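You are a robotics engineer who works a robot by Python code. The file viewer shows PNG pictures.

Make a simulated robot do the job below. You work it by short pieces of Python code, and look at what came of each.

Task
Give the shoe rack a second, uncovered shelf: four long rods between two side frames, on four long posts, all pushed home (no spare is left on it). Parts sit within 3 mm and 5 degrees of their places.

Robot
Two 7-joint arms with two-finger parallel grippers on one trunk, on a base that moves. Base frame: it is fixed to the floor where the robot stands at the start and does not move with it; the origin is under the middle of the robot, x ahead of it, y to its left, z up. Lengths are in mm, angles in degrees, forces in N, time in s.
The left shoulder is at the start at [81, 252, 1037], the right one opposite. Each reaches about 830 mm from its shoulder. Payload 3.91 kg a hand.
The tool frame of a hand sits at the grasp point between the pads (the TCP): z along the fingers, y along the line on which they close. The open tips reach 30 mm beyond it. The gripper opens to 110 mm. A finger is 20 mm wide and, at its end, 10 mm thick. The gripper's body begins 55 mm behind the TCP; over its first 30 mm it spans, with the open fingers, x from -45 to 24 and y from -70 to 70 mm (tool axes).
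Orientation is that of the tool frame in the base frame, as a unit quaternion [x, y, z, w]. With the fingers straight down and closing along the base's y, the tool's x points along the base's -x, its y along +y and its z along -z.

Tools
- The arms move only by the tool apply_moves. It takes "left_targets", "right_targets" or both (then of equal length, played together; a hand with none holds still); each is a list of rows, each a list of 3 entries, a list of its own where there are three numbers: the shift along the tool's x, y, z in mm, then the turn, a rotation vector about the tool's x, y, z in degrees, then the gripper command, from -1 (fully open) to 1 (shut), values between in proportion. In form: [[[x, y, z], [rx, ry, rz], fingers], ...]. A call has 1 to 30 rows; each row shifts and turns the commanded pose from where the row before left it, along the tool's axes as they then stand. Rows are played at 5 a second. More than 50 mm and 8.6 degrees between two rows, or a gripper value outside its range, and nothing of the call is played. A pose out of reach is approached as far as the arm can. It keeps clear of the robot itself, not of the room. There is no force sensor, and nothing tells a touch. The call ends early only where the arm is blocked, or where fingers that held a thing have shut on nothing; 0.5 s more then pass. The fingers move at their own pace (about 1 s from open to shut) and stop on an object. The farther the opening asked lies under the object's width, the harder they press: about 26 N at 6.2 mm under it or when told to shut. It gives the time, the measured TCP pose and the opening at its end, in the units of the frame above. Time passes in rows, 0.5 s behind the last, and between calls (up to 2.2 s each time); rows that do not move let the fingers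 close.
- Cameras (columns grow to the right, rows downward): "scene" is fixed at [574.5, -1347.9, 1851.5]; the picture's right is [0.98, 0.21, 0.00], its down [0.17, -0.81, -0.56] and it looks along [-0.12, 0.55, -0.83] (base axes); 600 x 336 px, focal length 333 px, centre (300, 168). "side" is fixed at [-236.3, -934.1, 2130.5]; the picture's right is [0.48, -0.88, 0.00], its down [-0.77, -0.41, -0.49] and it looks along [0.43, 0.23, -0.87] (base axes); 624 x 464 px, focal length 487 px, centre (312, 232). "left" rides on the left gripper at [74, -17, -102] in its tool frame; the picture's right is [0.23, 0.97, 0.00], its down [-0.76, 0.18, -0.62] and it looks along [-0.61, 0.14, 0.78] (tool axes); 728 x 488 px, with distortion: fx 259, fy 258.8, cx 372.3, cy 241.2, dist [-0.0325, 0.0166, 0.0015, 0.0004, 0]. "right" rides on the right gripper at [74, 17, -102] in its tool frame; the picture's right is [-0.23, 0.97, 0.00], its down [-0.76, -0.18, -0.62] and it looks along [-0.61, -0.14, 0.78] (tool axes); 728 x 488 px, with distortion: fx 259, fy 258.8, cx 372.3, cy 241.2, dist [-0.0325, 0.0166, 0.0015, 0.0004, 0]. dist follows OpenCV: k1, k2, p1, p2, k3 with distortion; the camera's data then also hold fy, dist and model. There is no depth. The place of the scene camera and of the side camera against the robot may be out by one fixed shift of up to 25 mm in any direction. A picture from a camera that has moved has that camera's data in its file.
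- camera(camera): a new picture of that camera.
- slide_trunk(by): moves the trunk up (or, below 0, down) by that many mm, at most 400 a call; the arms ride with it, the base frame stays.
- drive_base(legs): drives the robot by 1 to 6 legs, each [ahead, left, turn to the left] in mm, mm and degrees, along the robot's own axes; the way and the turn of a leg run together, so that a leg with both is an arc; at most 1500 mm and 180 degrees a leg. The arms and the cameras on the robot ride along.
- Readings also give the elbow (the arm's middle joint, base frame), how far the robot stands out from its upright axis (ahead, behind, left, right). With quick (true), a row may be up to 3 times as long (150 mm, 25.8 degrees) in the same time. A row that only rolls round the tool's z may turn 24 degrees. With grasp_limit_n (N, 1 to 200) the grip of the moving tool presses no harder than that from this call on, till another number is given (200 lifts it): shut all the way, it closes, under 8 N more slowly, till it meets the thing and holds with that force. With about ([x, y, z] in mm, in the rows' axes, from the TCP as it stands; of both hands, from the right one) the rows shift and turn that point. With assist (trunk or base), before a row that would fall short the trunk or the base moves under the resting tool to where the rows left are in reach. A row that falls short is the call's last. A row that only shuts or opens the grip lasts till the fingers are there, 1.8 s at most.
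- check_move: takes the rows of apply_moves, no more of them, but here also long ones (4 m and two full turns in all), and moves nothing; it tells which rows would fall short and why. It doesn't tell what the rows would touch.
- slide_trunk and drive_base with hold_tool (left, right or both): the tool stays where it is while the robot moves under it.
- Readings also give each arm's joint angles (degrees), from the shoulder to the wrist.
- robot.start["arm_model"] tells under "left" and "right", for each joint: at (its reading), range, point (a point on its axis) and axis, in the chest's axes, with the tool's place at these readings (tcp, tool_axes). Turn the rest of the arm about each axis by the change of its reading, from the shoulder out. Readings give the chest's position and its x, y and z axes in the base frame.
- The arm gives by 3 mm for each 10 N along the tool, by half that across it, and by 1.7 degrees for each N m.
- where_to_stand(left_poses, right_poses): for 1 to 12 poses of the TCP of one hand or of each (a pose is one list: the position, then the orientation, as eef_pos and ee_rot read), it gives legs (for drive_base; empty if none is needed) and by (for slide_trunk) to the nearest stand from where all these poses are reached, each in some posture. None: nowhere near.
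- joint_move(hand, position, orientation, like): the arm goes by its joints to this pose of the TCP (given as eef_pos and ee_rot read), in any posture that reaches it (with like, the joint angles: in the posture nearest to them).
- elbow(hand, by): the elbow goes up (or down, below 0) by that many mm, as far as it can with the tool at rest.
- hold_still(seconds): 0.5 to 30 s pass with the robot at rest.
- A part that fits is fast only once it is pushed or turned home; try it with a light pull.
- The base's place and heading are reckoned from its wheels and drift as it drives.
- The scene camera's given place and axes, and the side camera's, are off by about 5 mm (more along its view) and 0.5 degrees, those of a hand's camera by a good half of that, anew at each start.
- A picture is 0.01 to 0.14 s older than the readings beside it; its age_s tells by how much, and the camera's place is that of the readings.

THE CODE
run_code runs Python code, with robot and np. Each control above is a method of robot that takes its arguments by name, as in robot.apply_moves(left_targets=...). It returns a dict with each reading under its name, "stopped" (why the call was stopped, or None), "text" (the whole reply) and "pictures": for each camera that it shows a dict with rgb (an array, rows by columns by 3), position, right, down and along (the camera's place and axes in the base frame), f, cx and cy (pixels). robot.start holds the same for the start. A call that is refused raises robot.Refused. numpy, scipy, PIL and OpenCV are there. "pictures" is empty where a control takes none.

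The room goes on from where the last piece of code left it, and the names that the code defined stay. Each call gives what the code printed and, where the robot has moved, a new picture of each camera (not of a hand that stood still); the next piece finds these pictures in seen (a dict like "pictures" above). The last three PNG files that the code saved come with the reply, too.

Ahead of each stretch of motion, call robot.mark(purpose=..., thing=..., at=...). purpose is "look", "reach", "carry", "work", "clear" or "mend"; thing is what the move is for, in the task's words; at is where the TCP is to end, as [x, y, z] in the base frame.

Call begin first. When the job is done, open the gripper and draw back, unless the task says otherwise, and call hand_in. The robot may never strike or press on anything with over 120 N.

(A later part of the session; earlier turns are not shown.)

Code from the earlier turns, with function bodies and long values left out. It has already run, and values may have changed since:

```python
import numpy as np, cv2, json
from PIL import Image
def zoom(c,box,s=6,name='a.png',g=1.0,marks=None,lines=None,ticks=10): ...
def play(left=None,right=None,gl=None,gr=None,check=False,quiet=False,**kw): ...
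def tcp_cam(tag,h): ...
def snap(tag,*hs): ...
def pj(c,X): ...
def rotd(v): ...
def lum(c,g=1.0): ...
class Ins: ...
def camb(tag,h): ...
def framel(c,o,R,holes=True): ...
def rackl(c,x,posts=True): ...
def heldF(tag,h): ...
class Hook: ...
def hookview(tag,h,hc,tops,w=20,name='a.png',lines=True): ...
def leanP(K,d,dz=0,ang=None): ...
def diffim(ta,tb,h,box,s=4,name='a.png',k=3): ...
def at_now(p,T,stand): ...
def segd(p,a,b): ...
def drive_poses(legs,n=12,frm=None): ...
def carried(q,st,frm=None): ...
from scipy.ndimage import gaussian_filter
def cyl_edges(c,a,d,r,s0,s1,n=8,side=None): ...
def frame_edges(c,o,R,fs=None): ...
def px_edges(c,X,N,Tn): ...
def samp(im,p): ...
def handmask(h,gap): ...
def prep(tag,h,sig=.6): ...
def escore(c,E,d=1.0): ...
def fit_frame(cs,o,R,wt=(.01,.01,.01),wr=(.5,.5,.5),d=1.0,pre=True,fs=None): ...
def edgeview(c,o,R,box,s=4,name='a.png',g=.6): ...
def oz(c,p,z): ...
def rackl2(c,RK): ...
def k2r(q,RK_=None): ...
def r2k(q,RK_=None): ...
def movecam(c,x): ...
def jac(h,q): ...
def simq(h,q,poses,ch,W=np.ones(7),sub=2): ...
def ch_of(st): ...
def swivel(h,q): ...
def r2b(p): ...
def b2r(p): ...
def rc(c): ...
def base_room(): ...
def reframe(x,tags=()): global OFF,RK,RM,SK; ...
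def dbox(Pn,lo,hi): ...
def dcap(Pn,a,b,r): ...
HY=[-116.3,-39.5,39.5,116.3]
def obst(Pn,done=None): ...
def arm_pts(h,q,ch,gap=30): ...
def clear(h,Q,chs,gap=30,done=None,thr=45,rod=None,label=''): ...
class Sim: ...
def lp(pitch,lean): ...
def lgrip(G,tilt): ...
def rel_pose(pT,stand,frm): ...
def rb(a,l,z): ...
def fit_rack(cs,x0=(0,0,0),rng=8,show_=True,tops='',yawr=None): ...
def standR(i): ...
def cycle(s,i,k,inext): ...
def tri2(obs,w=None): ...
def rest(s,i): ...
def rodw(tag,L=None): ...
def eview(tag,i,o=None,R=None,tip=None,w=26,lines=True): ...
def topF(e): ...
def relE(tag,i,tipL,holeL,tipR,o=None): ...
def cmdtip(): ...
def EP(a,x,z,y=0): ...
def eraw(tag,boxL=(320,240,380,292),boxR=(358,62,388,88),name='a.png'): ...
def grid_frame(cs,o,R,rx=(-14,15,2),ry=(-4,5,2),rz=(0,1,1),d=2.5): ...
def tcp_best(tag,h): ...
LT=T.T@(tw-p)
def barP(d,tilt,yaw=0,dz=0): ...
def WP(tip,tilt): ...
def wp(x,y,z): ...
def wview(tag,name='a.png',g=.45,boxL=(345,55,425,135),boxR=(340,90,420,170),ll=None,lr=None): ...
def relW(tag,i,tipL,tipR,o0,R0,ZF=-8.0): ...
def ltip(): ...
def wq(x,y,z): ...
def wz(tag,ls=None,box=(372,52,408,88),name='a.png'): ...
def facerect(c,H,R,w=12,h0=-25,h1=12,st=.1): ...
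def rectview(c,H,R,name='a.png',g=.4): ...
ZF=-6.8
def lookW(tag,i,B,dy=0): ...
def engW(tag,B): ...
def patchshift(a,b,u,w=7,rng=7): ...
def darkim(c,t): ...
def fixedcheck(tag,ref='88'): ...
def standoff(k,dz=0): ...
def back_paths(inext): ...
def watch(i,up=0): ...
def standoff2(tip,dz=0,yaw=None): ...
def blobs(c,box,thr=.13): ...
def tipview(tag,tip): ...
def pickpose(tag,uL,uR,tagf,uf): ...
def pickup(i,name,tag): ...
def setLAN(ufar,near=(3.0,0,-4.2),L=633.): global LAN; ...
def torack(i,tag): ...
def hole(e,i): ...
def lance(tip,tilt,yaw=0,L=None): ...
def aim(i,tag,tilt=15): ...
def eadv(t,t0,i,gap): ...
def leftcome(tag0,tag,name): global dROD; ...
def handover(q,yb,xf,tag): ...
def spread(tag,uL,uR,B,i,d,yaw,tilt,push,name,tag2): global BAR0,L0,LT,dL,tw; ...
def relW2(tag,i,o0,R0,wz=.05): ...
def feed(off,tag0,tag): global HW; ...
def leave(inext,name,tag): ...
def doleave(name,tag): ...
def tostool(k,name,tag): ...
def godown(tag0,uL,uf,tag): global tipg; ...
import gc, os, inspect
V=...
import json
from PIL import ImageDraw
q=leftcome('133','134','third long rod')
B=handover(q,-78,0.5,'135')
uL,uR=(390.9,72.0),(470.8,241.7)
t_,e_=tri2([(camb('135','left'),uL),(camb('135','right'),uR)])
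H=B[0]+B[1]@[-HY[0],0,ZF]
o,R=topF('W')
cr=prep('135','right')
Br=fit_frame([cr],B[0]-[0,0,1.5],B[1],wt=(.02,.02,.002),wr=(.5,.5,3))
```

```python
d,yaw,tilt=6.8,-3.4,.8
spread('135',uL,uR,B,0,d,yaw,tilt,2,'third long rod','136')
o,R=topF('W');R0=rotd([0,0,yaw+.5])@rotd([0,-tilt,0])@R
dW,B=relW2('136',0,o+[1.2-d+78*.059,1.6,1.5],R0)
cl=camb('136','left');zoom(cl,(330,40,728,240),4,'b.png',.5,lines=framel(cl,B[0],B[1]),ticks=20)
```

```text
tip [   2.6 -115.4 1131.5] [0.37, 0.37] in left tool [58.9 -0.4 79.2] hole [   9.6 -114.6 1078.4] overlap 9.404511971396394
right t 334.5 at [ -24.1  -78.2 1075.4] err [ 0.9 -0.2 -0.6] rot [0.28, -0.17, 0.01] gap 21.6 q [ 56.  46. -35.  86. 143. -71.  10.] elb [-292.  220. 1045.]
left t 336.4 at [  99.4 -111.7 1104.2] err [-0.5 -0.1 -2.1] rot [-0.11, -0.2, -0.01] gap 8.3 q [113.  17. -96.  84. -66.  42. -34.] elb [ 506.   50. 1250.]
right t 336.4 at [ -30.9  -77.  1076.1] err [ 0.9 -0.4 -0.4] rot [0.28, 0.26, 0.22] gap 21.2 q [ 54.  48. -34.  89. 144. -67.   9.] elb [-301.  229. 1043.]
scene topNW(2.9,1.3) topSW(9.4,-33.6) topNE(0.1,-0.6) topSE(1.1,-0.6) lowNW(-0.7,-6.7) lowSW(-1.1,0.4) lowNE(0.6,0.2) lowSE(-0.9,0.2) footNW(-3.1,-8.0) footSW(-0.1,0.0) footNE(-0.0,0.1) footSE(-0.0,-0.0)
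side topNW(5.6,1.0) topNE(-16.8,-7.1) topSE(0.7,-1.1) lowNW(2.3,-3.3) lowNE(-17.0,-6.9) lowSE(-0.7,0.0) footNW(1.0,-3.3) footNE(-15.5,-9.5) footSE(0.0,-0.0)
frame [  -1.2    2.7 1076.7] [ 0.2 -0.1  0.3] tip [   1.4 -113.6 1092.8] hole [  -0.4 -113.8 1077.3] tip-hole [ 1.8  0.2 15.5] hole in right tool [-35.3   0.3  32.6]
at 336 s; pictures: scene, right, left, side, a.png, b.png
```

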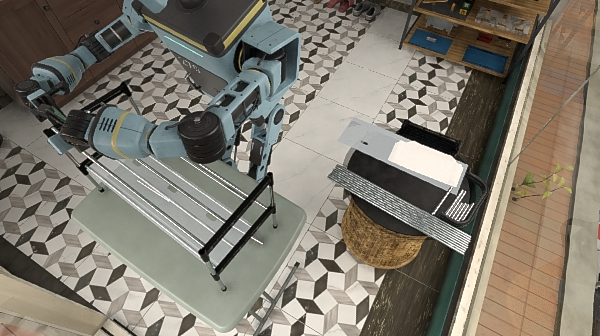

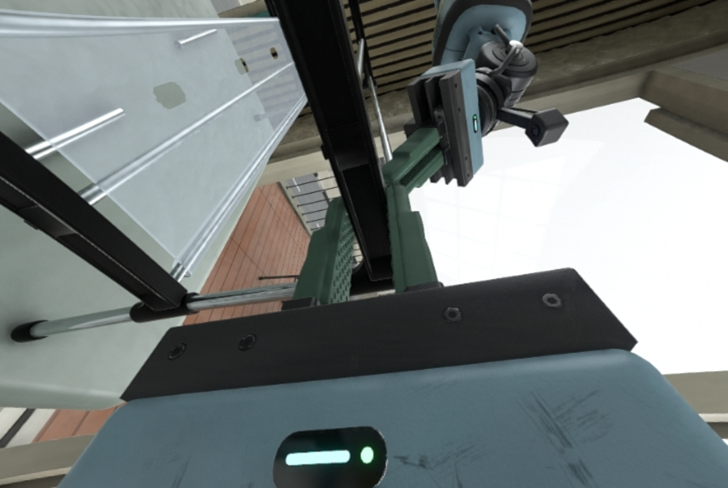

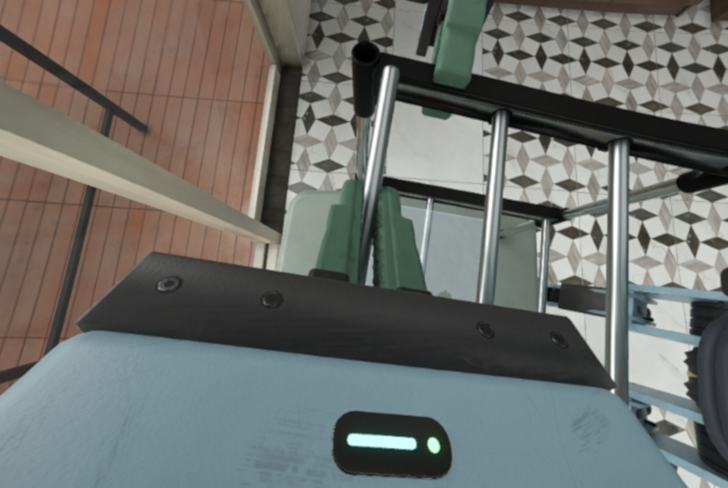

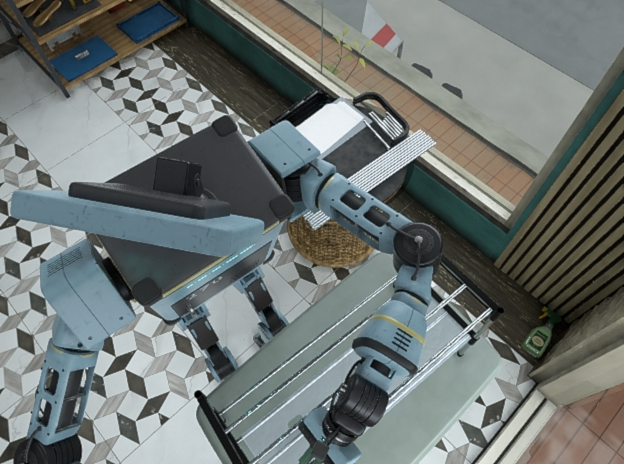

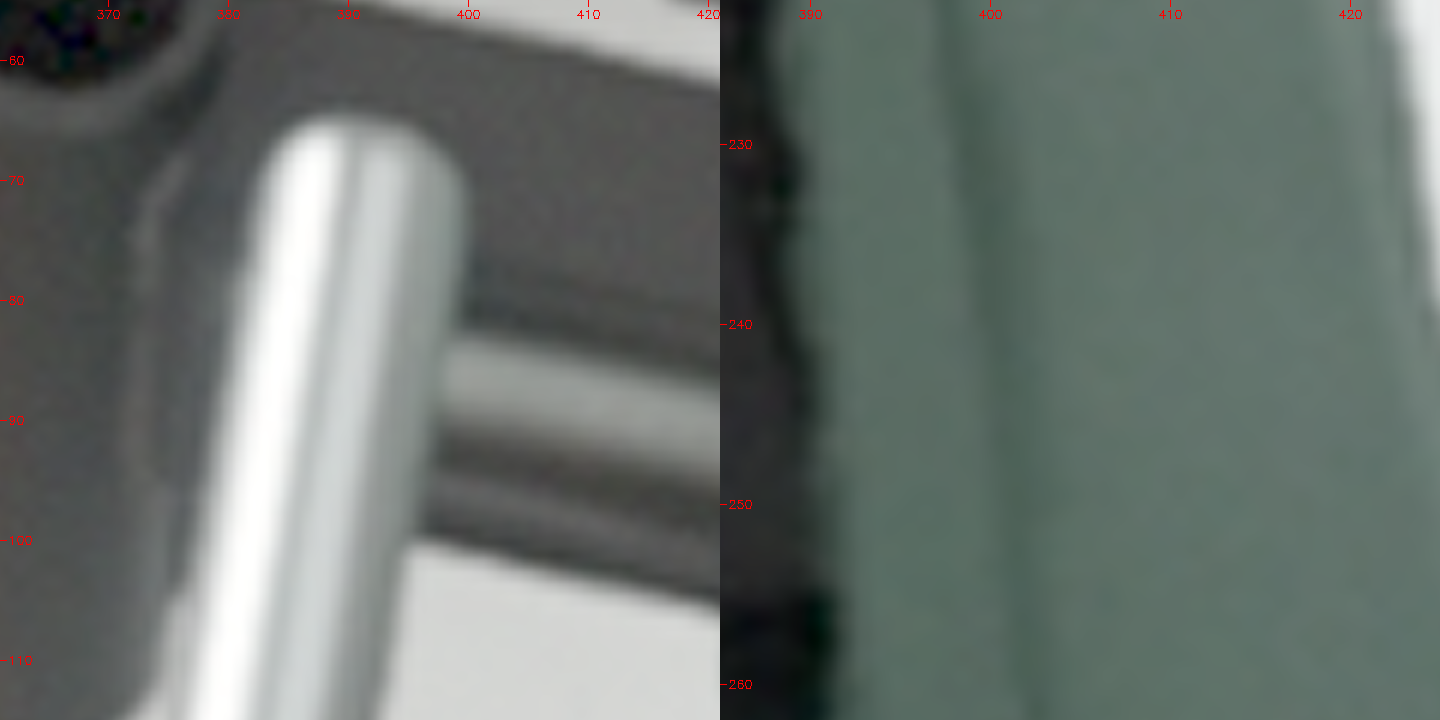

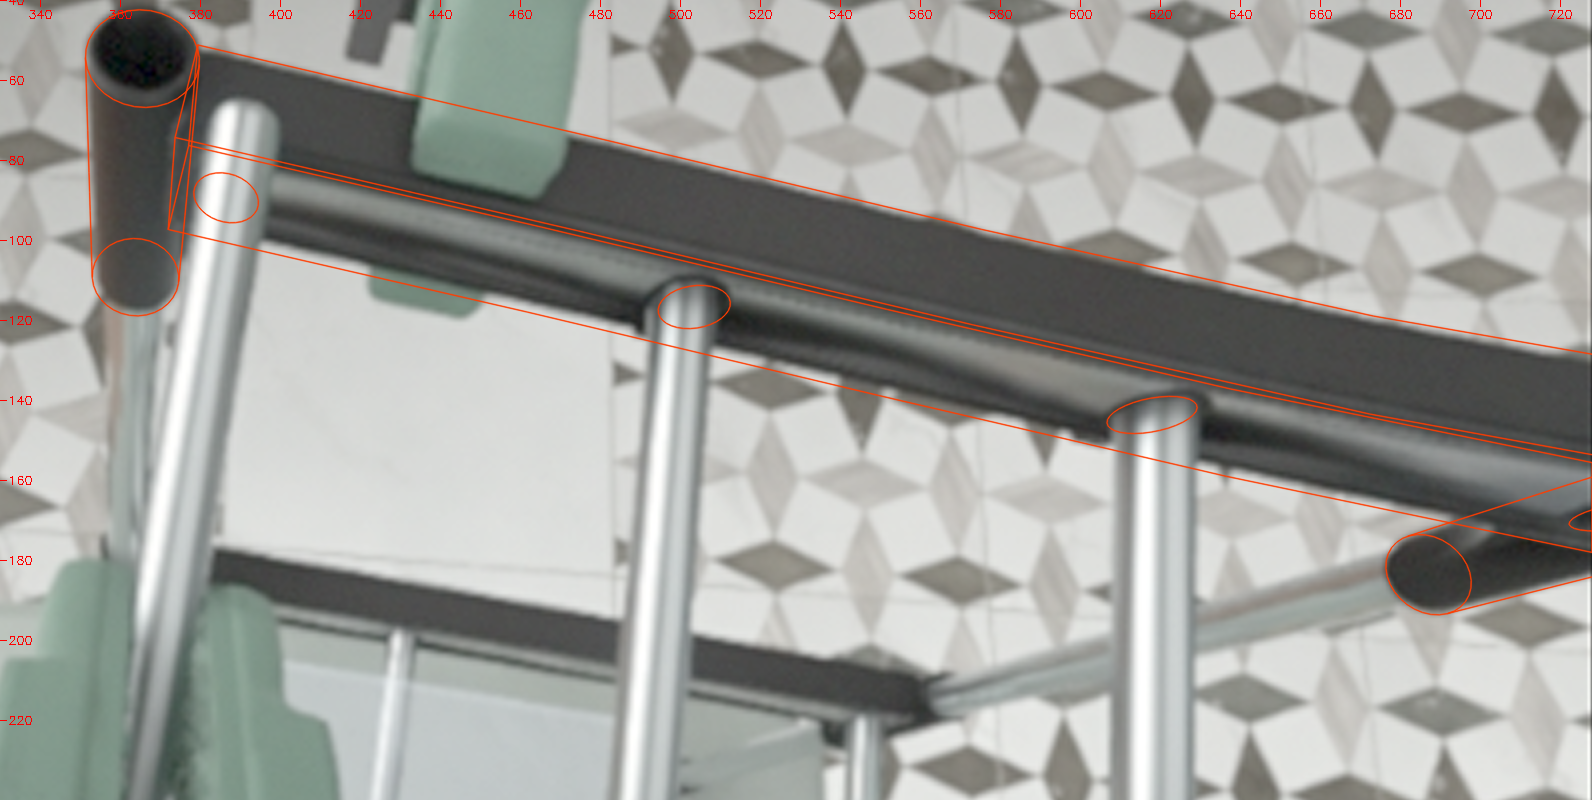

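```python
HW=ltip()-dW
play(left=[wq(2.6,0,13),wq(2.8,0,10),wq(2.8,0,6.5),wq(2.7,0,3.5),wq(2.6,0,1.2)])
B=lookW('137',0,B)
p,T=tcp_best('137','left');print(p+T@LT-(B[0]+B[1]@[-HY[0],0,ZF]))
```

```text
left t 337.9 at [  99.2 -112.4 1092.9] err [-1.1 -0.7 -1.5] rot [0.16, -0.22, -0.12] gap 8.3 q [112.  17. -96.  84. -67.  43. -34.] elb [ 504.   52. 1245.]
[(6, -0.4, 3.6), (5, -0.55, 5.9), (4, -3.2, 12.6), (3, -2.7, 13.6), (2, -2.45, 14.3), (1, 2.3, 6.0), (-11, -0.75, 13.7), (-14, -0.7, 13.8)] cam [120.5   2.1 136.7] H [  -0.7 -112.3 1077.9]
[3.1 0.3 0.2]
at 338 s; pictures: scene, left, side, a.png
```

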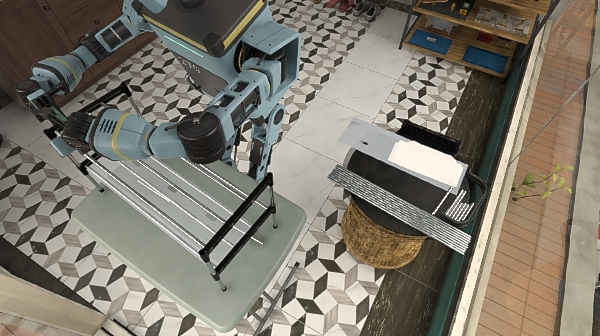

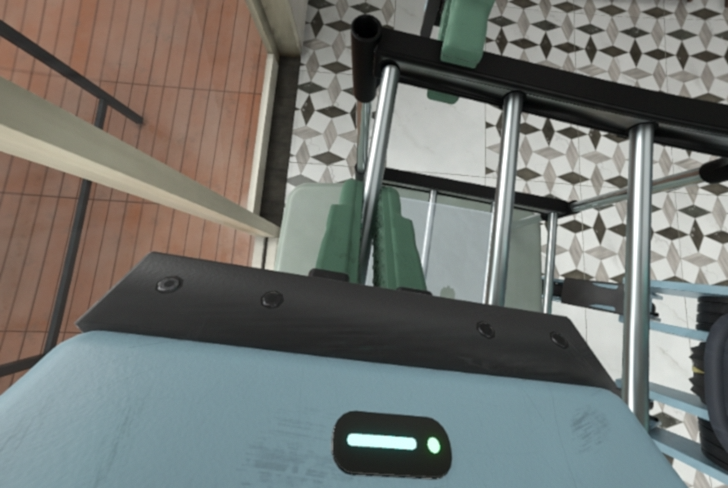

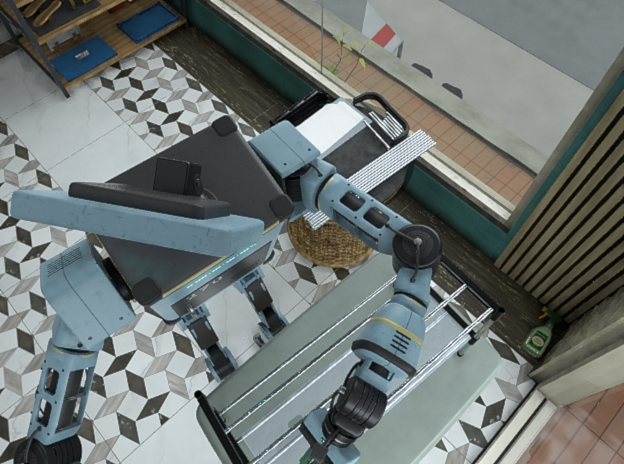

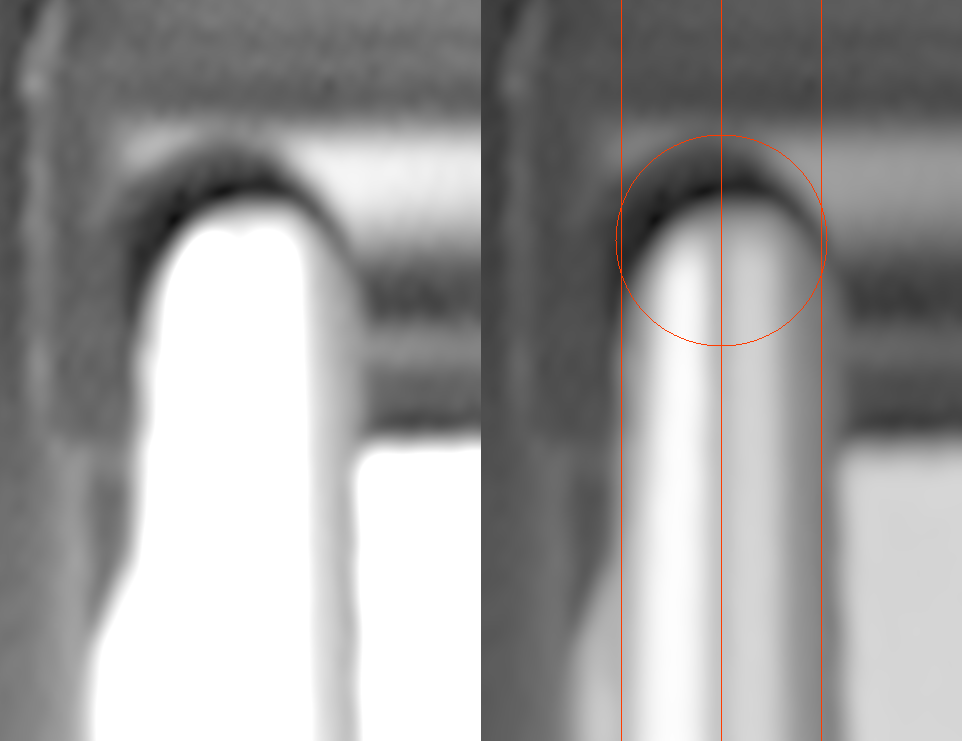

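```python
feed((2.8,1.0,1.5),'137','138')
```

```text
left t 339.9 at [  94.  -113.  1090.5] err [ 0.5 -0.3 -2. ] rot [0.1, -0.23, 0.02] gap 8.3 q [112.  16. -97.  83. -67.  43. -33.] elb [ 502.   48. 1244.]
left went [-5.6 -2.9 -1.3] asked [-6.8 -1.  -1.9] right went [-1.   0.2  1.3]
finger px shift [1.2 5.5] if free [1.9 8.6] if blocked [2.8 1.7]
at 340 s; pictures: scene, left, side
```

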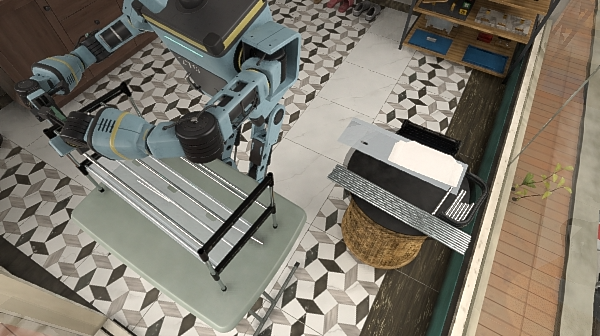

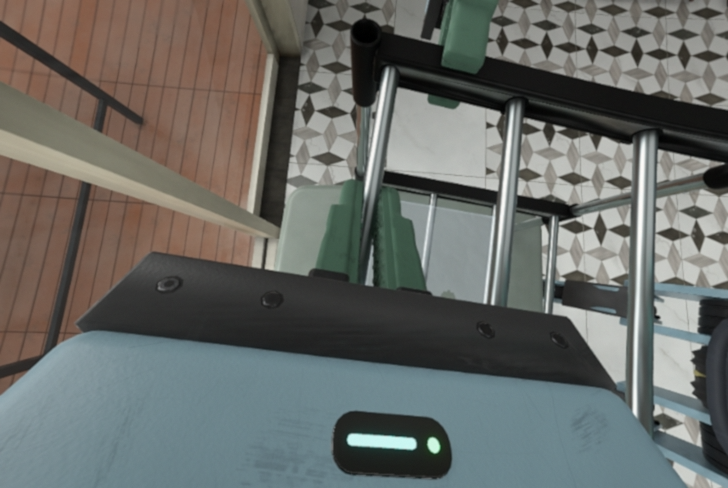

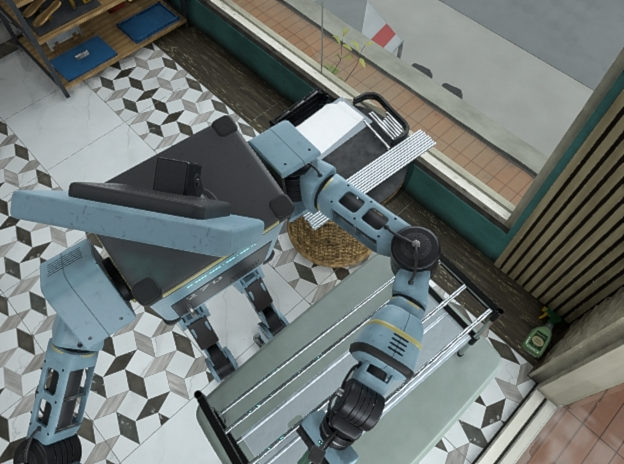

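```python
B1=lookW('138b',0,B)
im=np.hstack([zoom(V[t]['left'],(362,48,418,104),14,None,.45) for t in('137','138')]);Image.fromarray(im).save('b.png')
for t in('137','138','138b'):
    print(t,tcp_cam(t,'left')[0]-V[t]['cmd']['left'][0],tcp_cam(t,'right')[0]-V[t]['cmd']['right'][0],V[t]['st']['right_finger_gap'])
A_,B_=[gaussian_filter(lum(V[t]['left']),.7) for t in('137','138')]
cl=camb('137','left');dc=V['138']['cmd']['left'][0]-V['137']['cmd']['left'][0]
for nm,X in(('tube',B[0]+B[1]@[133,15,0]),('rod1',B[0]+B[1]@[39.5,0,ZF]),('rod2',B[0]+B[1]@[-39.5,0,ZF]),('low',np.array([7,-39.5,905.]))):
    u=pj(cl,X)[0];print(nm,u,patchshift(A_,B_,u,14,12),pj(cl,X-dc)[0]-u)
```

```text
[(6, -4.0, 11.4), (5, -3.75, 11.9), (4, -3.1, 13.0), (3, 1.2, 5.6), (2, -0.75, 1.7), (1, -0.75, 1.7), (-11, -1.25, 12.9), (-14, -1.15, 13.1)] cam [114.9   1.7 134. ] H [  -0.8 -114.5 1079.4]
137 [-0.3  1.7 -2.2] [ 0.6 -0.1  1.1] 21.2
138 [ 1.2 -0.  -1.2] [-0.2 -0.   1.7] 21.2
138b [ 1.1 -0.1 -1.1] [-0.2 -0.   1.7] 21.2
tube [366.6  26.5] [-0.4  4.3] [-0.1  8.1]
rod1 [516.3  97.1] [2.1 5.2] [2.6 8.6]
rod2 [642.  127.2] [4.2 5.7] [4.8 9.1]
low [431.3 190.6] [0.3 3. ] [0.5 4.9]
at 340 s; pictures: a.png, b.png
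```

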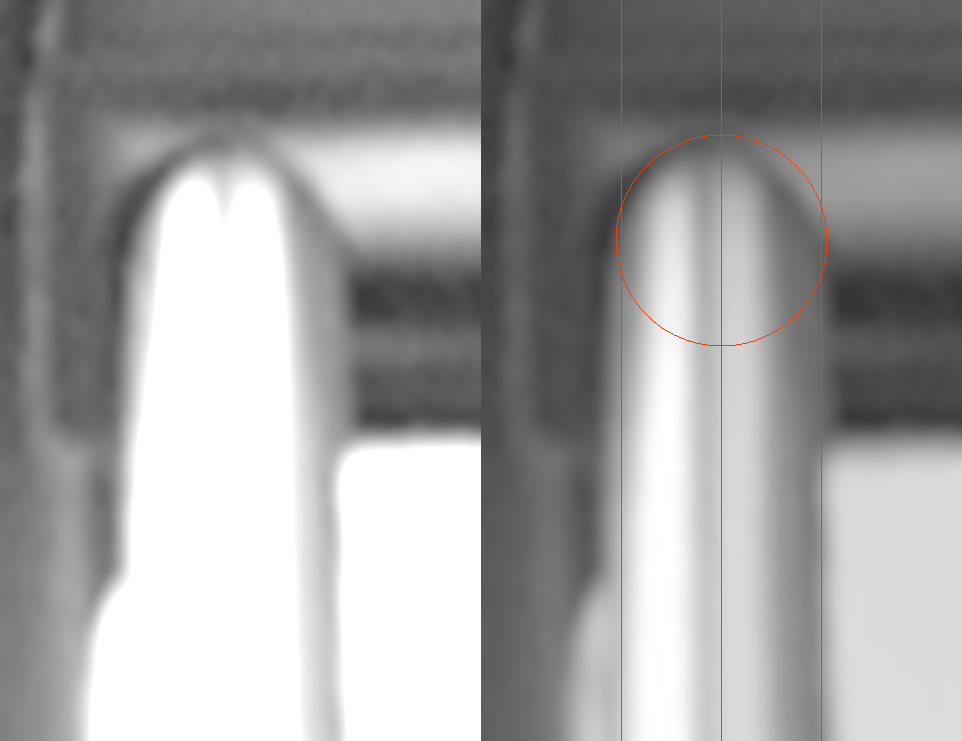

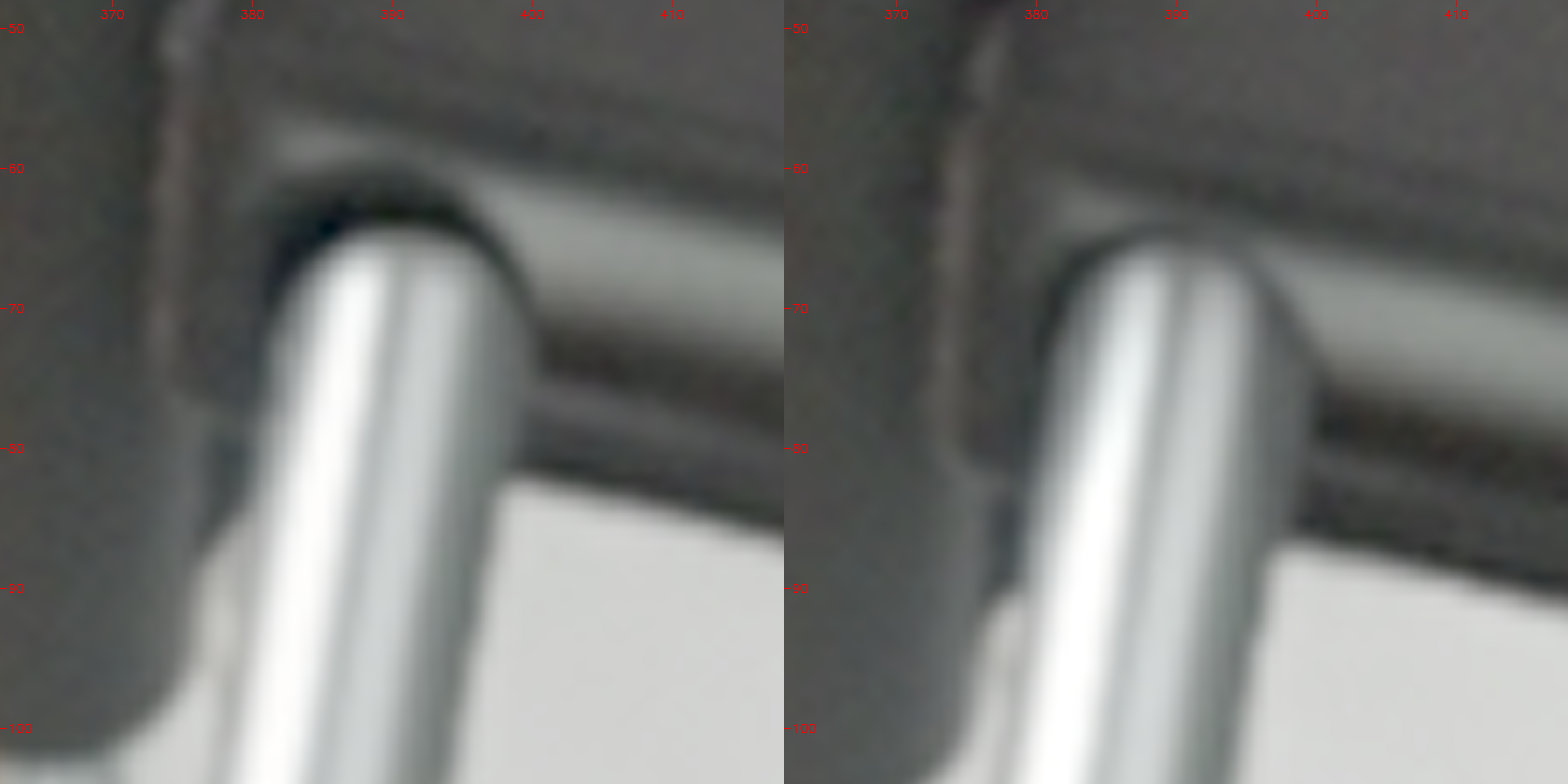

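```python
play(left=[wq(-4,-.3,-1.2),wq(-4.3,-.5,-1.5),wq(-4.6,-.3,-1),wq(-5,0,-.5)],right=[barP(6.6,.8,-3.3,.8),barP(5.9,.7,-3,.8),barP(5.1,.6,-2.6,.8),barP(4.3,.5,-2.2,.8)])
snap('139','left','right','scene','side')
def westadv(t0,t,B,i):
    A_,B_=[gaussian_filter(lum(V[k]['left']),.7) for k in(t0,t)];cl=camb(t0,'left')
    for nm,X in(('tube',B[0]+B[1]@[-np.sign(HY[i])*133,15,0]),('rod',B[0]+B[1]@[-np.sign(HY[i])*39.5,0,ZF])):
        u=pj(cl,X)[0];s_=patchshift(A_,B_,u,14,18);j=pj(cl,X+[1,0,0])[0]-u;print(nm,s_,'mm',round(s_[1]/j[1],1))
    for k in(t0,t): print(k,tcp_cam(k,'left')[0]-V[k]['cmd']['left'][0],tcp_cam(k,'right')[0]-V[k]['cmd']['right'][0])
    Image.fromarray(np.hstack([zoom(V[k]['left'],(362,48,418,104),14,None,.45) for k in(t0,t)])).save('b.png')
westadv('137','139',B,0)
```

```text
left t 341.2 at [  94.8 -114.2 1092.4] err [ 2.3 -1.4 -0. ] rot [0.06, -0.34, 0.16] gap 8.3 q [112.  16. -97.  83. -67.  43. -33.] elb [ 502.   48. 1244.]
right t 341.2 at [ -31.5  -78.1 1075.8] err [-2.2 -1.  -0.8] rot [-0.06, 0.07, -0.58] gap 21.2 q [ 54.  48. -34.  88. 144. -68.   9.] elb [-298.  228. 1043.]
tube [-0.8  3.3] mm 2.0
rod [2.1 4.1] mm 2.7
137 [-0.3  1.7 -2.2] [ 0.6 -0.1  1.1]
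139 [ 2.3  0.2 -1.8] [-2.4  0.   0.8]
at 341 s; pictures: scene, side, b.png
```

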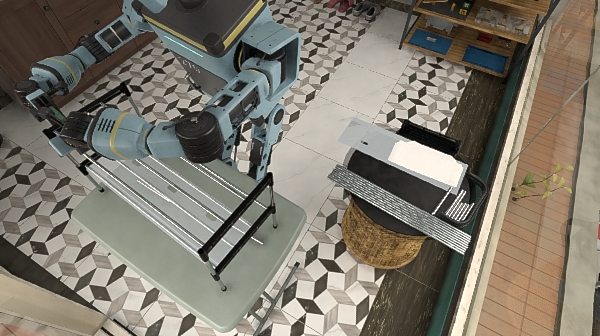

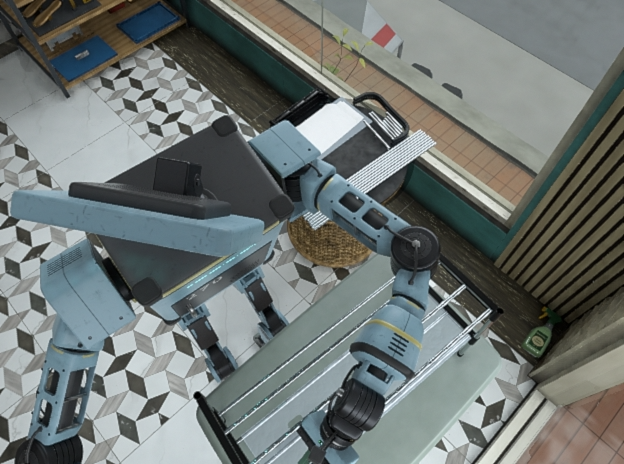

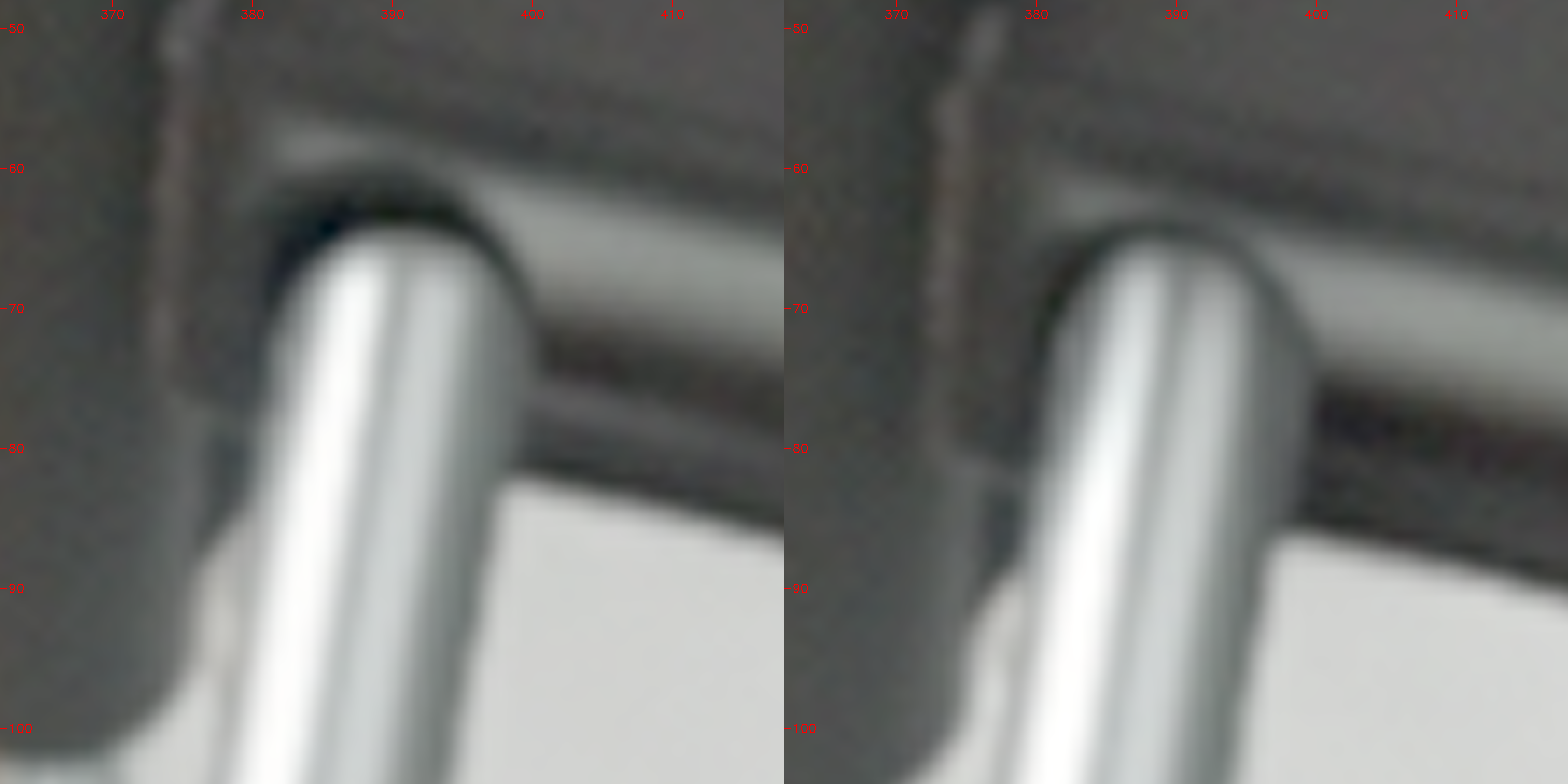

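```python
lf=[f[:3] for f in sorted(os.listdir('pics')) if f.endswith('_left.png')]
sel=[n for n in lf if 436<int(n)<560]
ims=[];last=None;keepn=[]
for n in sel:
    a=np.array(Image.open('pics/%s_left.png'%n).convert('RGB'))[30:130,340:440].astype(float)
    if last is not None and np.abs(gaussian_filter(a-last,(1,1,0))).mean()<1.5: continue
    last=a;im=Image.fromarray((255*(a/255)**.5).astype(np.uint8)).resize((190,190),Image.BICUBIC);ImageDraw.Draw(im).text((2,2),n,fill=(255,0,0));ims.append(np.array(im))
while len(ims)%10: ims.append(ims[0]*0)
Image.fromarray(np.vstack([np.hstack(ims[k:k+10]) for k in range(0,len(ims),10)])).save('a.png')
zoom(V['139']['right'],(300,0,580,300),4,'b.png',.5,ticks=20);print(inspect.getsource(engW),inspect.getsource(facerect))
```

```text
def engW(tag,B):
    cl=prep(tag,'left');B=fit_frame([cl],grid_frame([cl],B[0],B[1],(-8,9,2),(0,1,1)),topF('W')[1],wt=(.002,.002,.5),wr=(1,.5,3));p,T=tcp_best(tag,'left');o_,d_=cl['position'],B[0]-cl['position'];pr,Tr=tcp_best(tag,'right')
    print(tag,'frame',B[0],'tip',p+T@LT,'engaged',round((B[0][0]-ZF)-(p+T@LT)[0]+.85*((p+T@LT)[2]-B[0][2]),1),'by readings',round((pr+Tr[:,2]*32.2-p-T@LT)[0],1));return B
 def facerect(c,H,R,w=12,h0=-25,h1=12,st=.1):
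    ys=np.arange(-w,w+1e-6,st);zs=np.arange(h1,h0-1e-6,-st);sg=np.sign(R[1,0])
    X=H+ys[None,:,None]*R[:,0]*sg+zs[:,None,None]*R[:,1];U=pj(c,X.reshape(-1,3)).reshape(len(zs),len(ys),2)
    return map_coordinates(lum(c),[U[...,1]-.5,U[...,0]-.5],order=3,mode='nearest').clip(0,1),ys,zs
at 341 s; pictures: a.png, b.png
```

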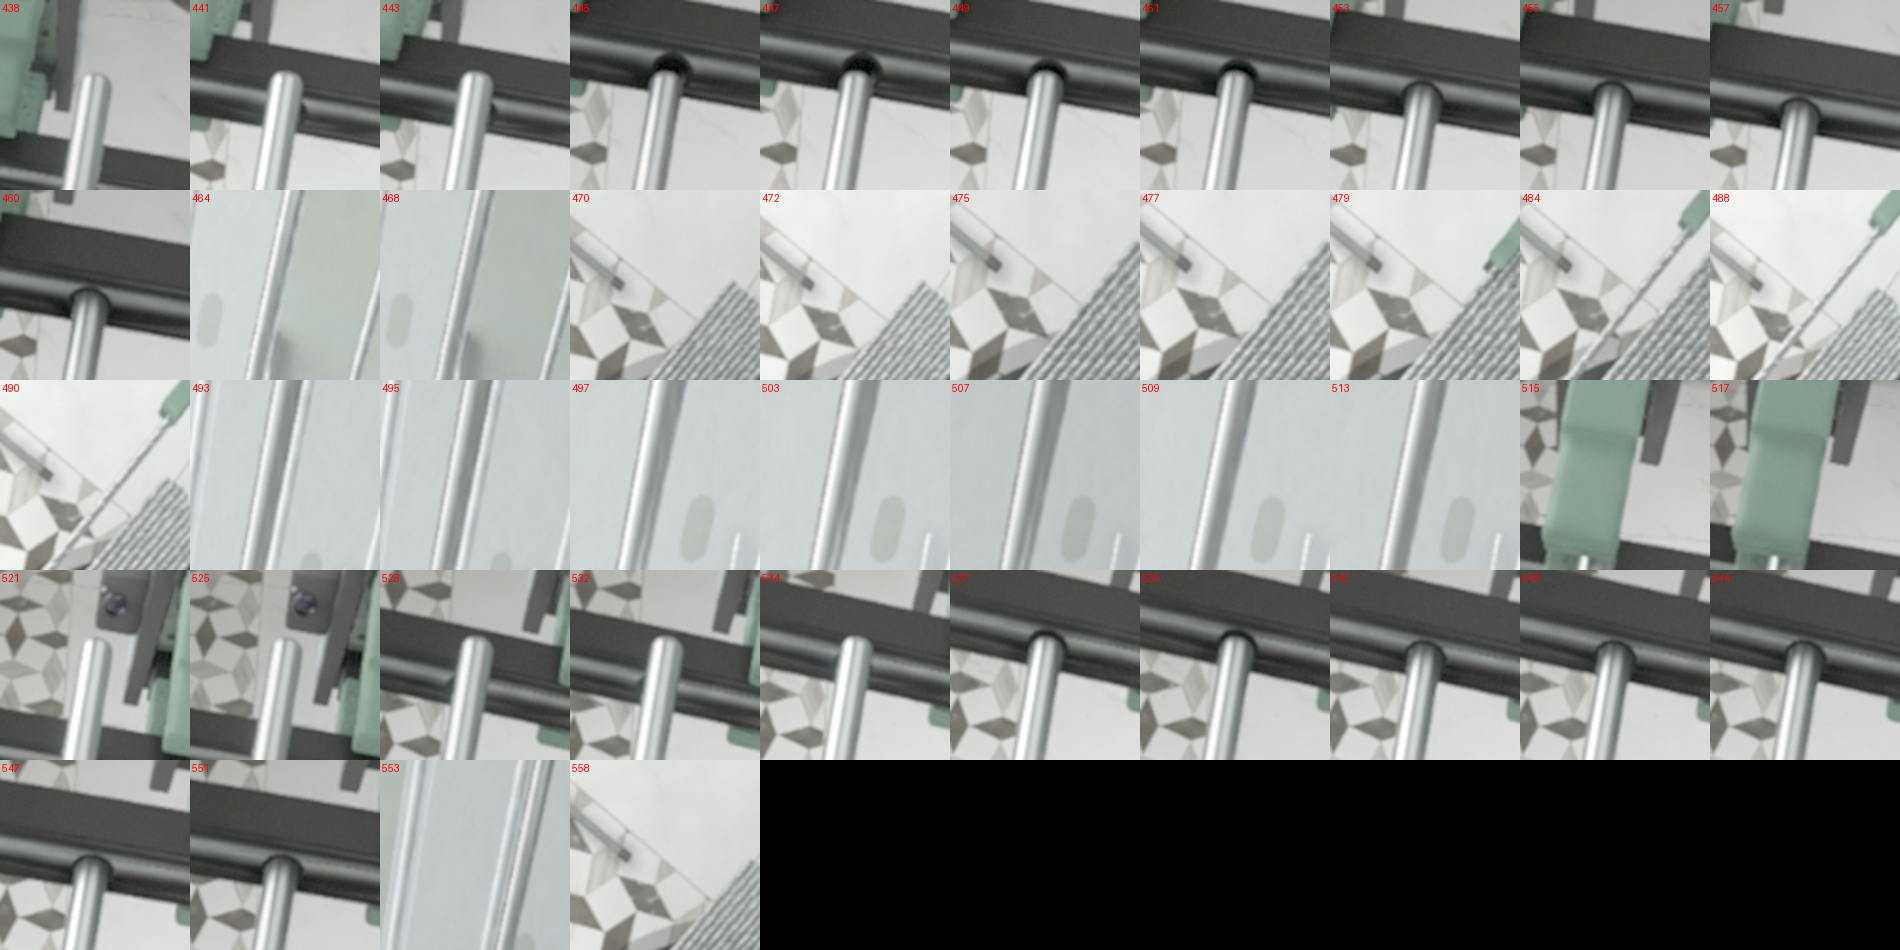

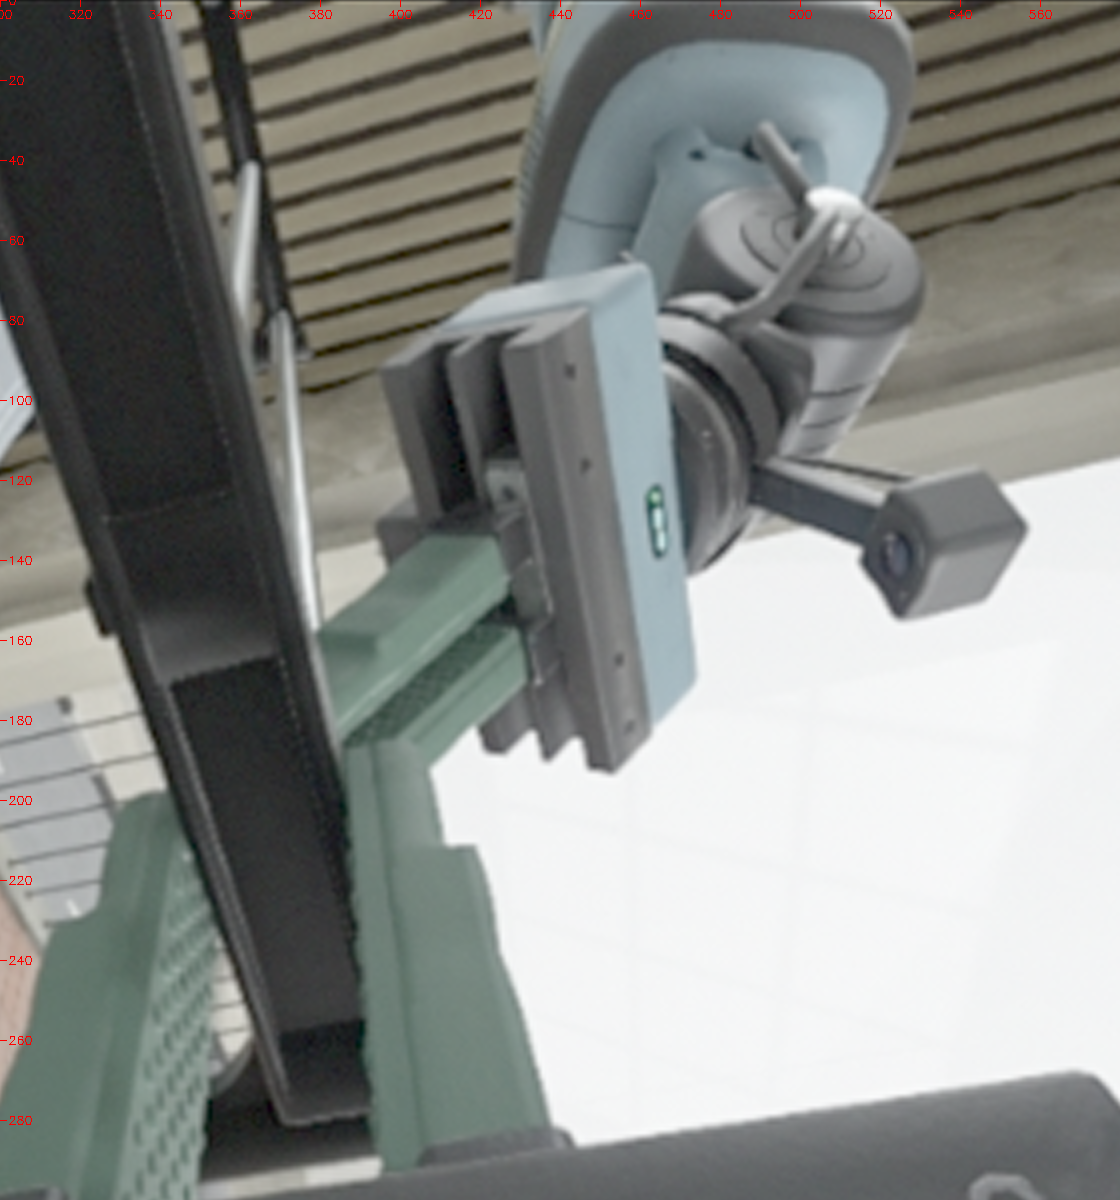

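```python
def ld(n,h='left'):
    c=dict(json.load(open('pics/%s_%s.json'%(n,h))));c['rgb']=np.array(Image.open('pics/%s_%s.png'%(n,h)).convert('RGB'));return c
bx=(372,52,410,92)
r1=[zoom(ld(n),bx,12,None,.4) for n in('451','453','537','541')];r2=[zoom(V[t]['left'],bx,12,None,.4) for t in('137','138','139')]+[zoom(ld('445'),bx,12,None,.4)]
Image.fromarray(np.vstack([np.hstack(r1),np.hstack(r2)])).save('a.png')
# left gripper as seen by the right camera: relative motion
cr=camb('137','right')
for t in('136','138','139'):
    A_,B_=[gaussian_filter(lum(V[k]['right']),.7) for k in('137',t)]
    print(t,[ (u,patchshift(A_,B_,np.array(u),9,6 if t!='136' else 20)) for u in((425,122),(464,130),(524,138),(393,160),(415,140))])
p,T=tcp_best('137','left')
for X in (p,camb('137','left')['position']):
    u=pj(cr,X)[0];print(u,[np.round(pj(cr,X+e)[0]-u,2).tolist() for e in np.eye(3)])
```

```text
136 [((425, 122), array([11.8, -2.7])), ((464, 130), array([10.6, -3.1])), ((524, 138), array([11.7, -2.9])), ((393, 160), array([13.7, -2.4])), ((415, 140), array([9.4, 0. ]))]
138 [((425, 122), array([-0.8,  2.6])), ((464, 130), array([-0.1,  2.5])), ((524, 138), array([0.7, 2.8])), ((393, 160), array([-1.5,  3.3])), ((415, 140), array([-0.3,  2.4]))]
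139 [((425, 122), array([-0.8,  3.5])), ((464, 130), array([-0.1,  4.1])), ((524, 138), array([0.6, 4.6])), ((393, 160), array([-1.4,  4. ])), ((415, 140), array([-1.1,  3.9]))]
[392.1 170.3] [[-0.08, -0.48], [-0.2, -0.96], [1.05, -0.24]]
[517.9 132.4] [[-0.47, -0.36], [0.13, -1.06], [1.1, -0.25]]
at 341 s; pictures: a.png
```

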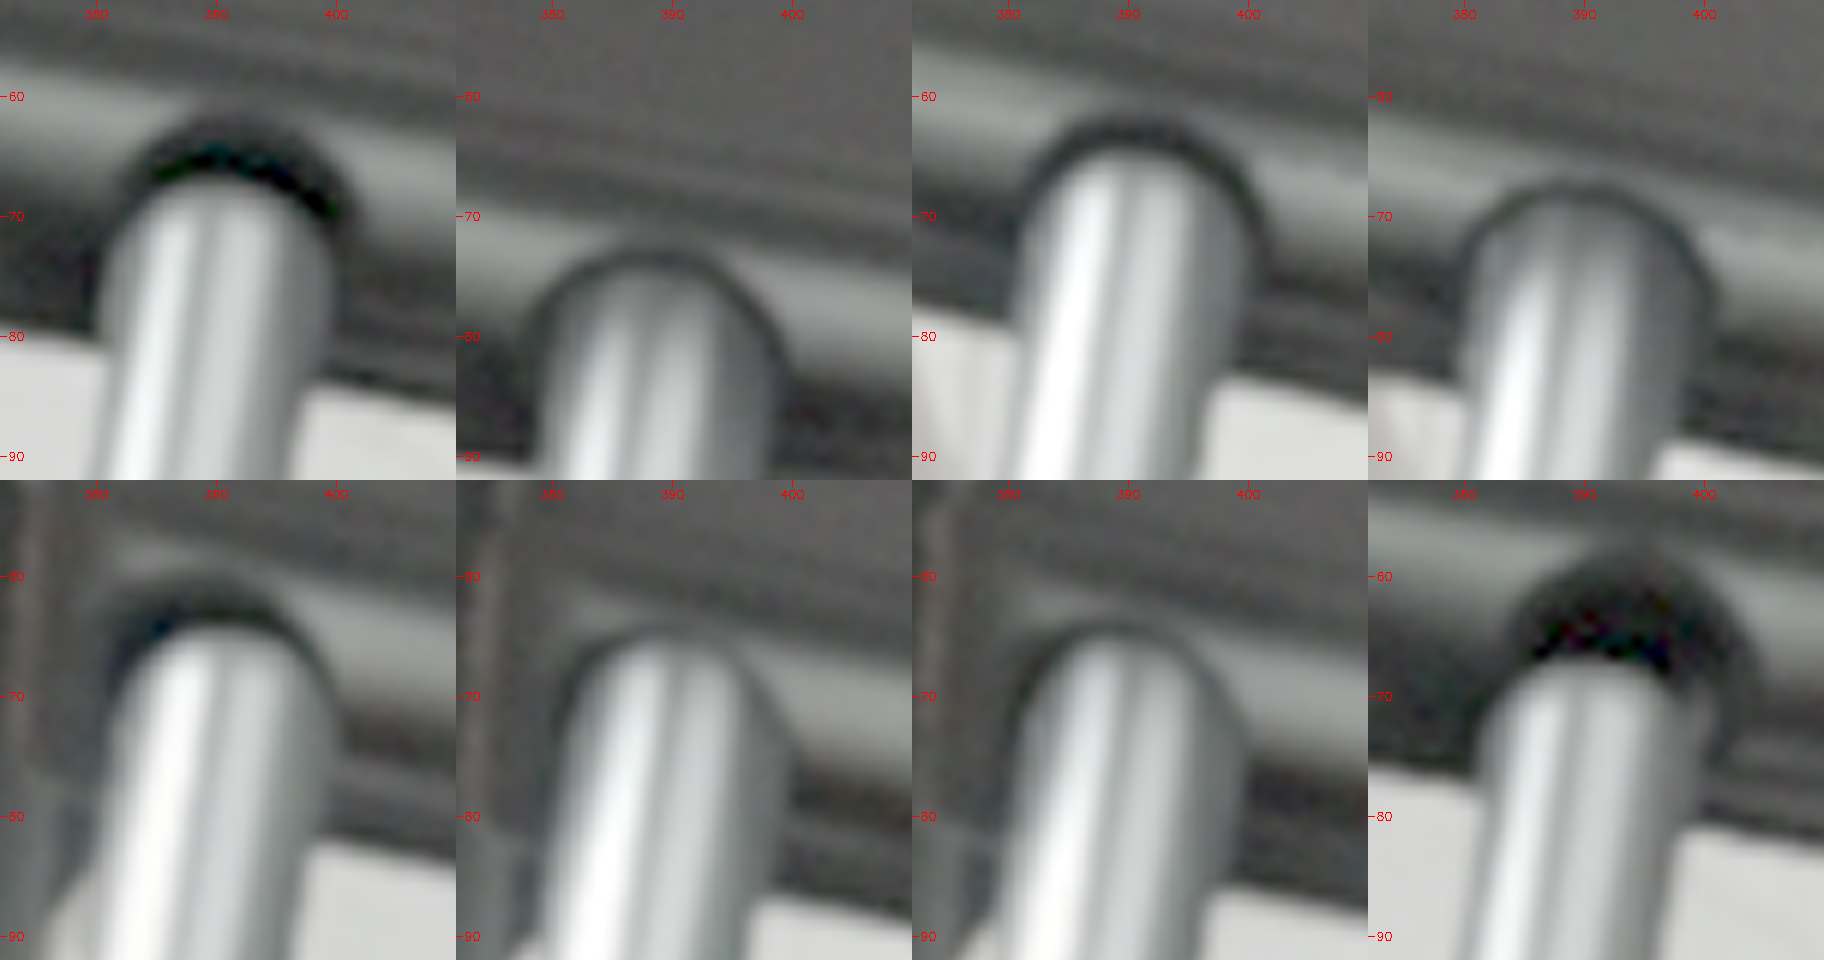

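```python
play(left=[wq(*a) for a in[(-2.5,-.5,-.6),(-.9,-1.1,-.7),(-.8,-1.7,-.9),(-1,-2.1,-1.2)]])
snap('140','left','right','scene','side');westadv('139','140',B,0)
```

```text
left t 342.3 at [  96.7 -115.1 1090.2] err [ 0.2 -0.3 -1.5] rot [0.1, -0.23, 0.02] gap 8.3 q [112.  16. -97.  82. -66.  42. -35.] elb [ 501.   48. 1248.]
tube [1.8 1.3] mm 0.8
rod [ 2.5 -0.5] mm -0.3
139 [ 2.3  0.2 -1.8] [-2.4  0.   0.8]
140 [ 0.8  1.7 -0.5] [ 1.   0.3 -0.4]
at 342 s; pictures: scene, side, b.png
```

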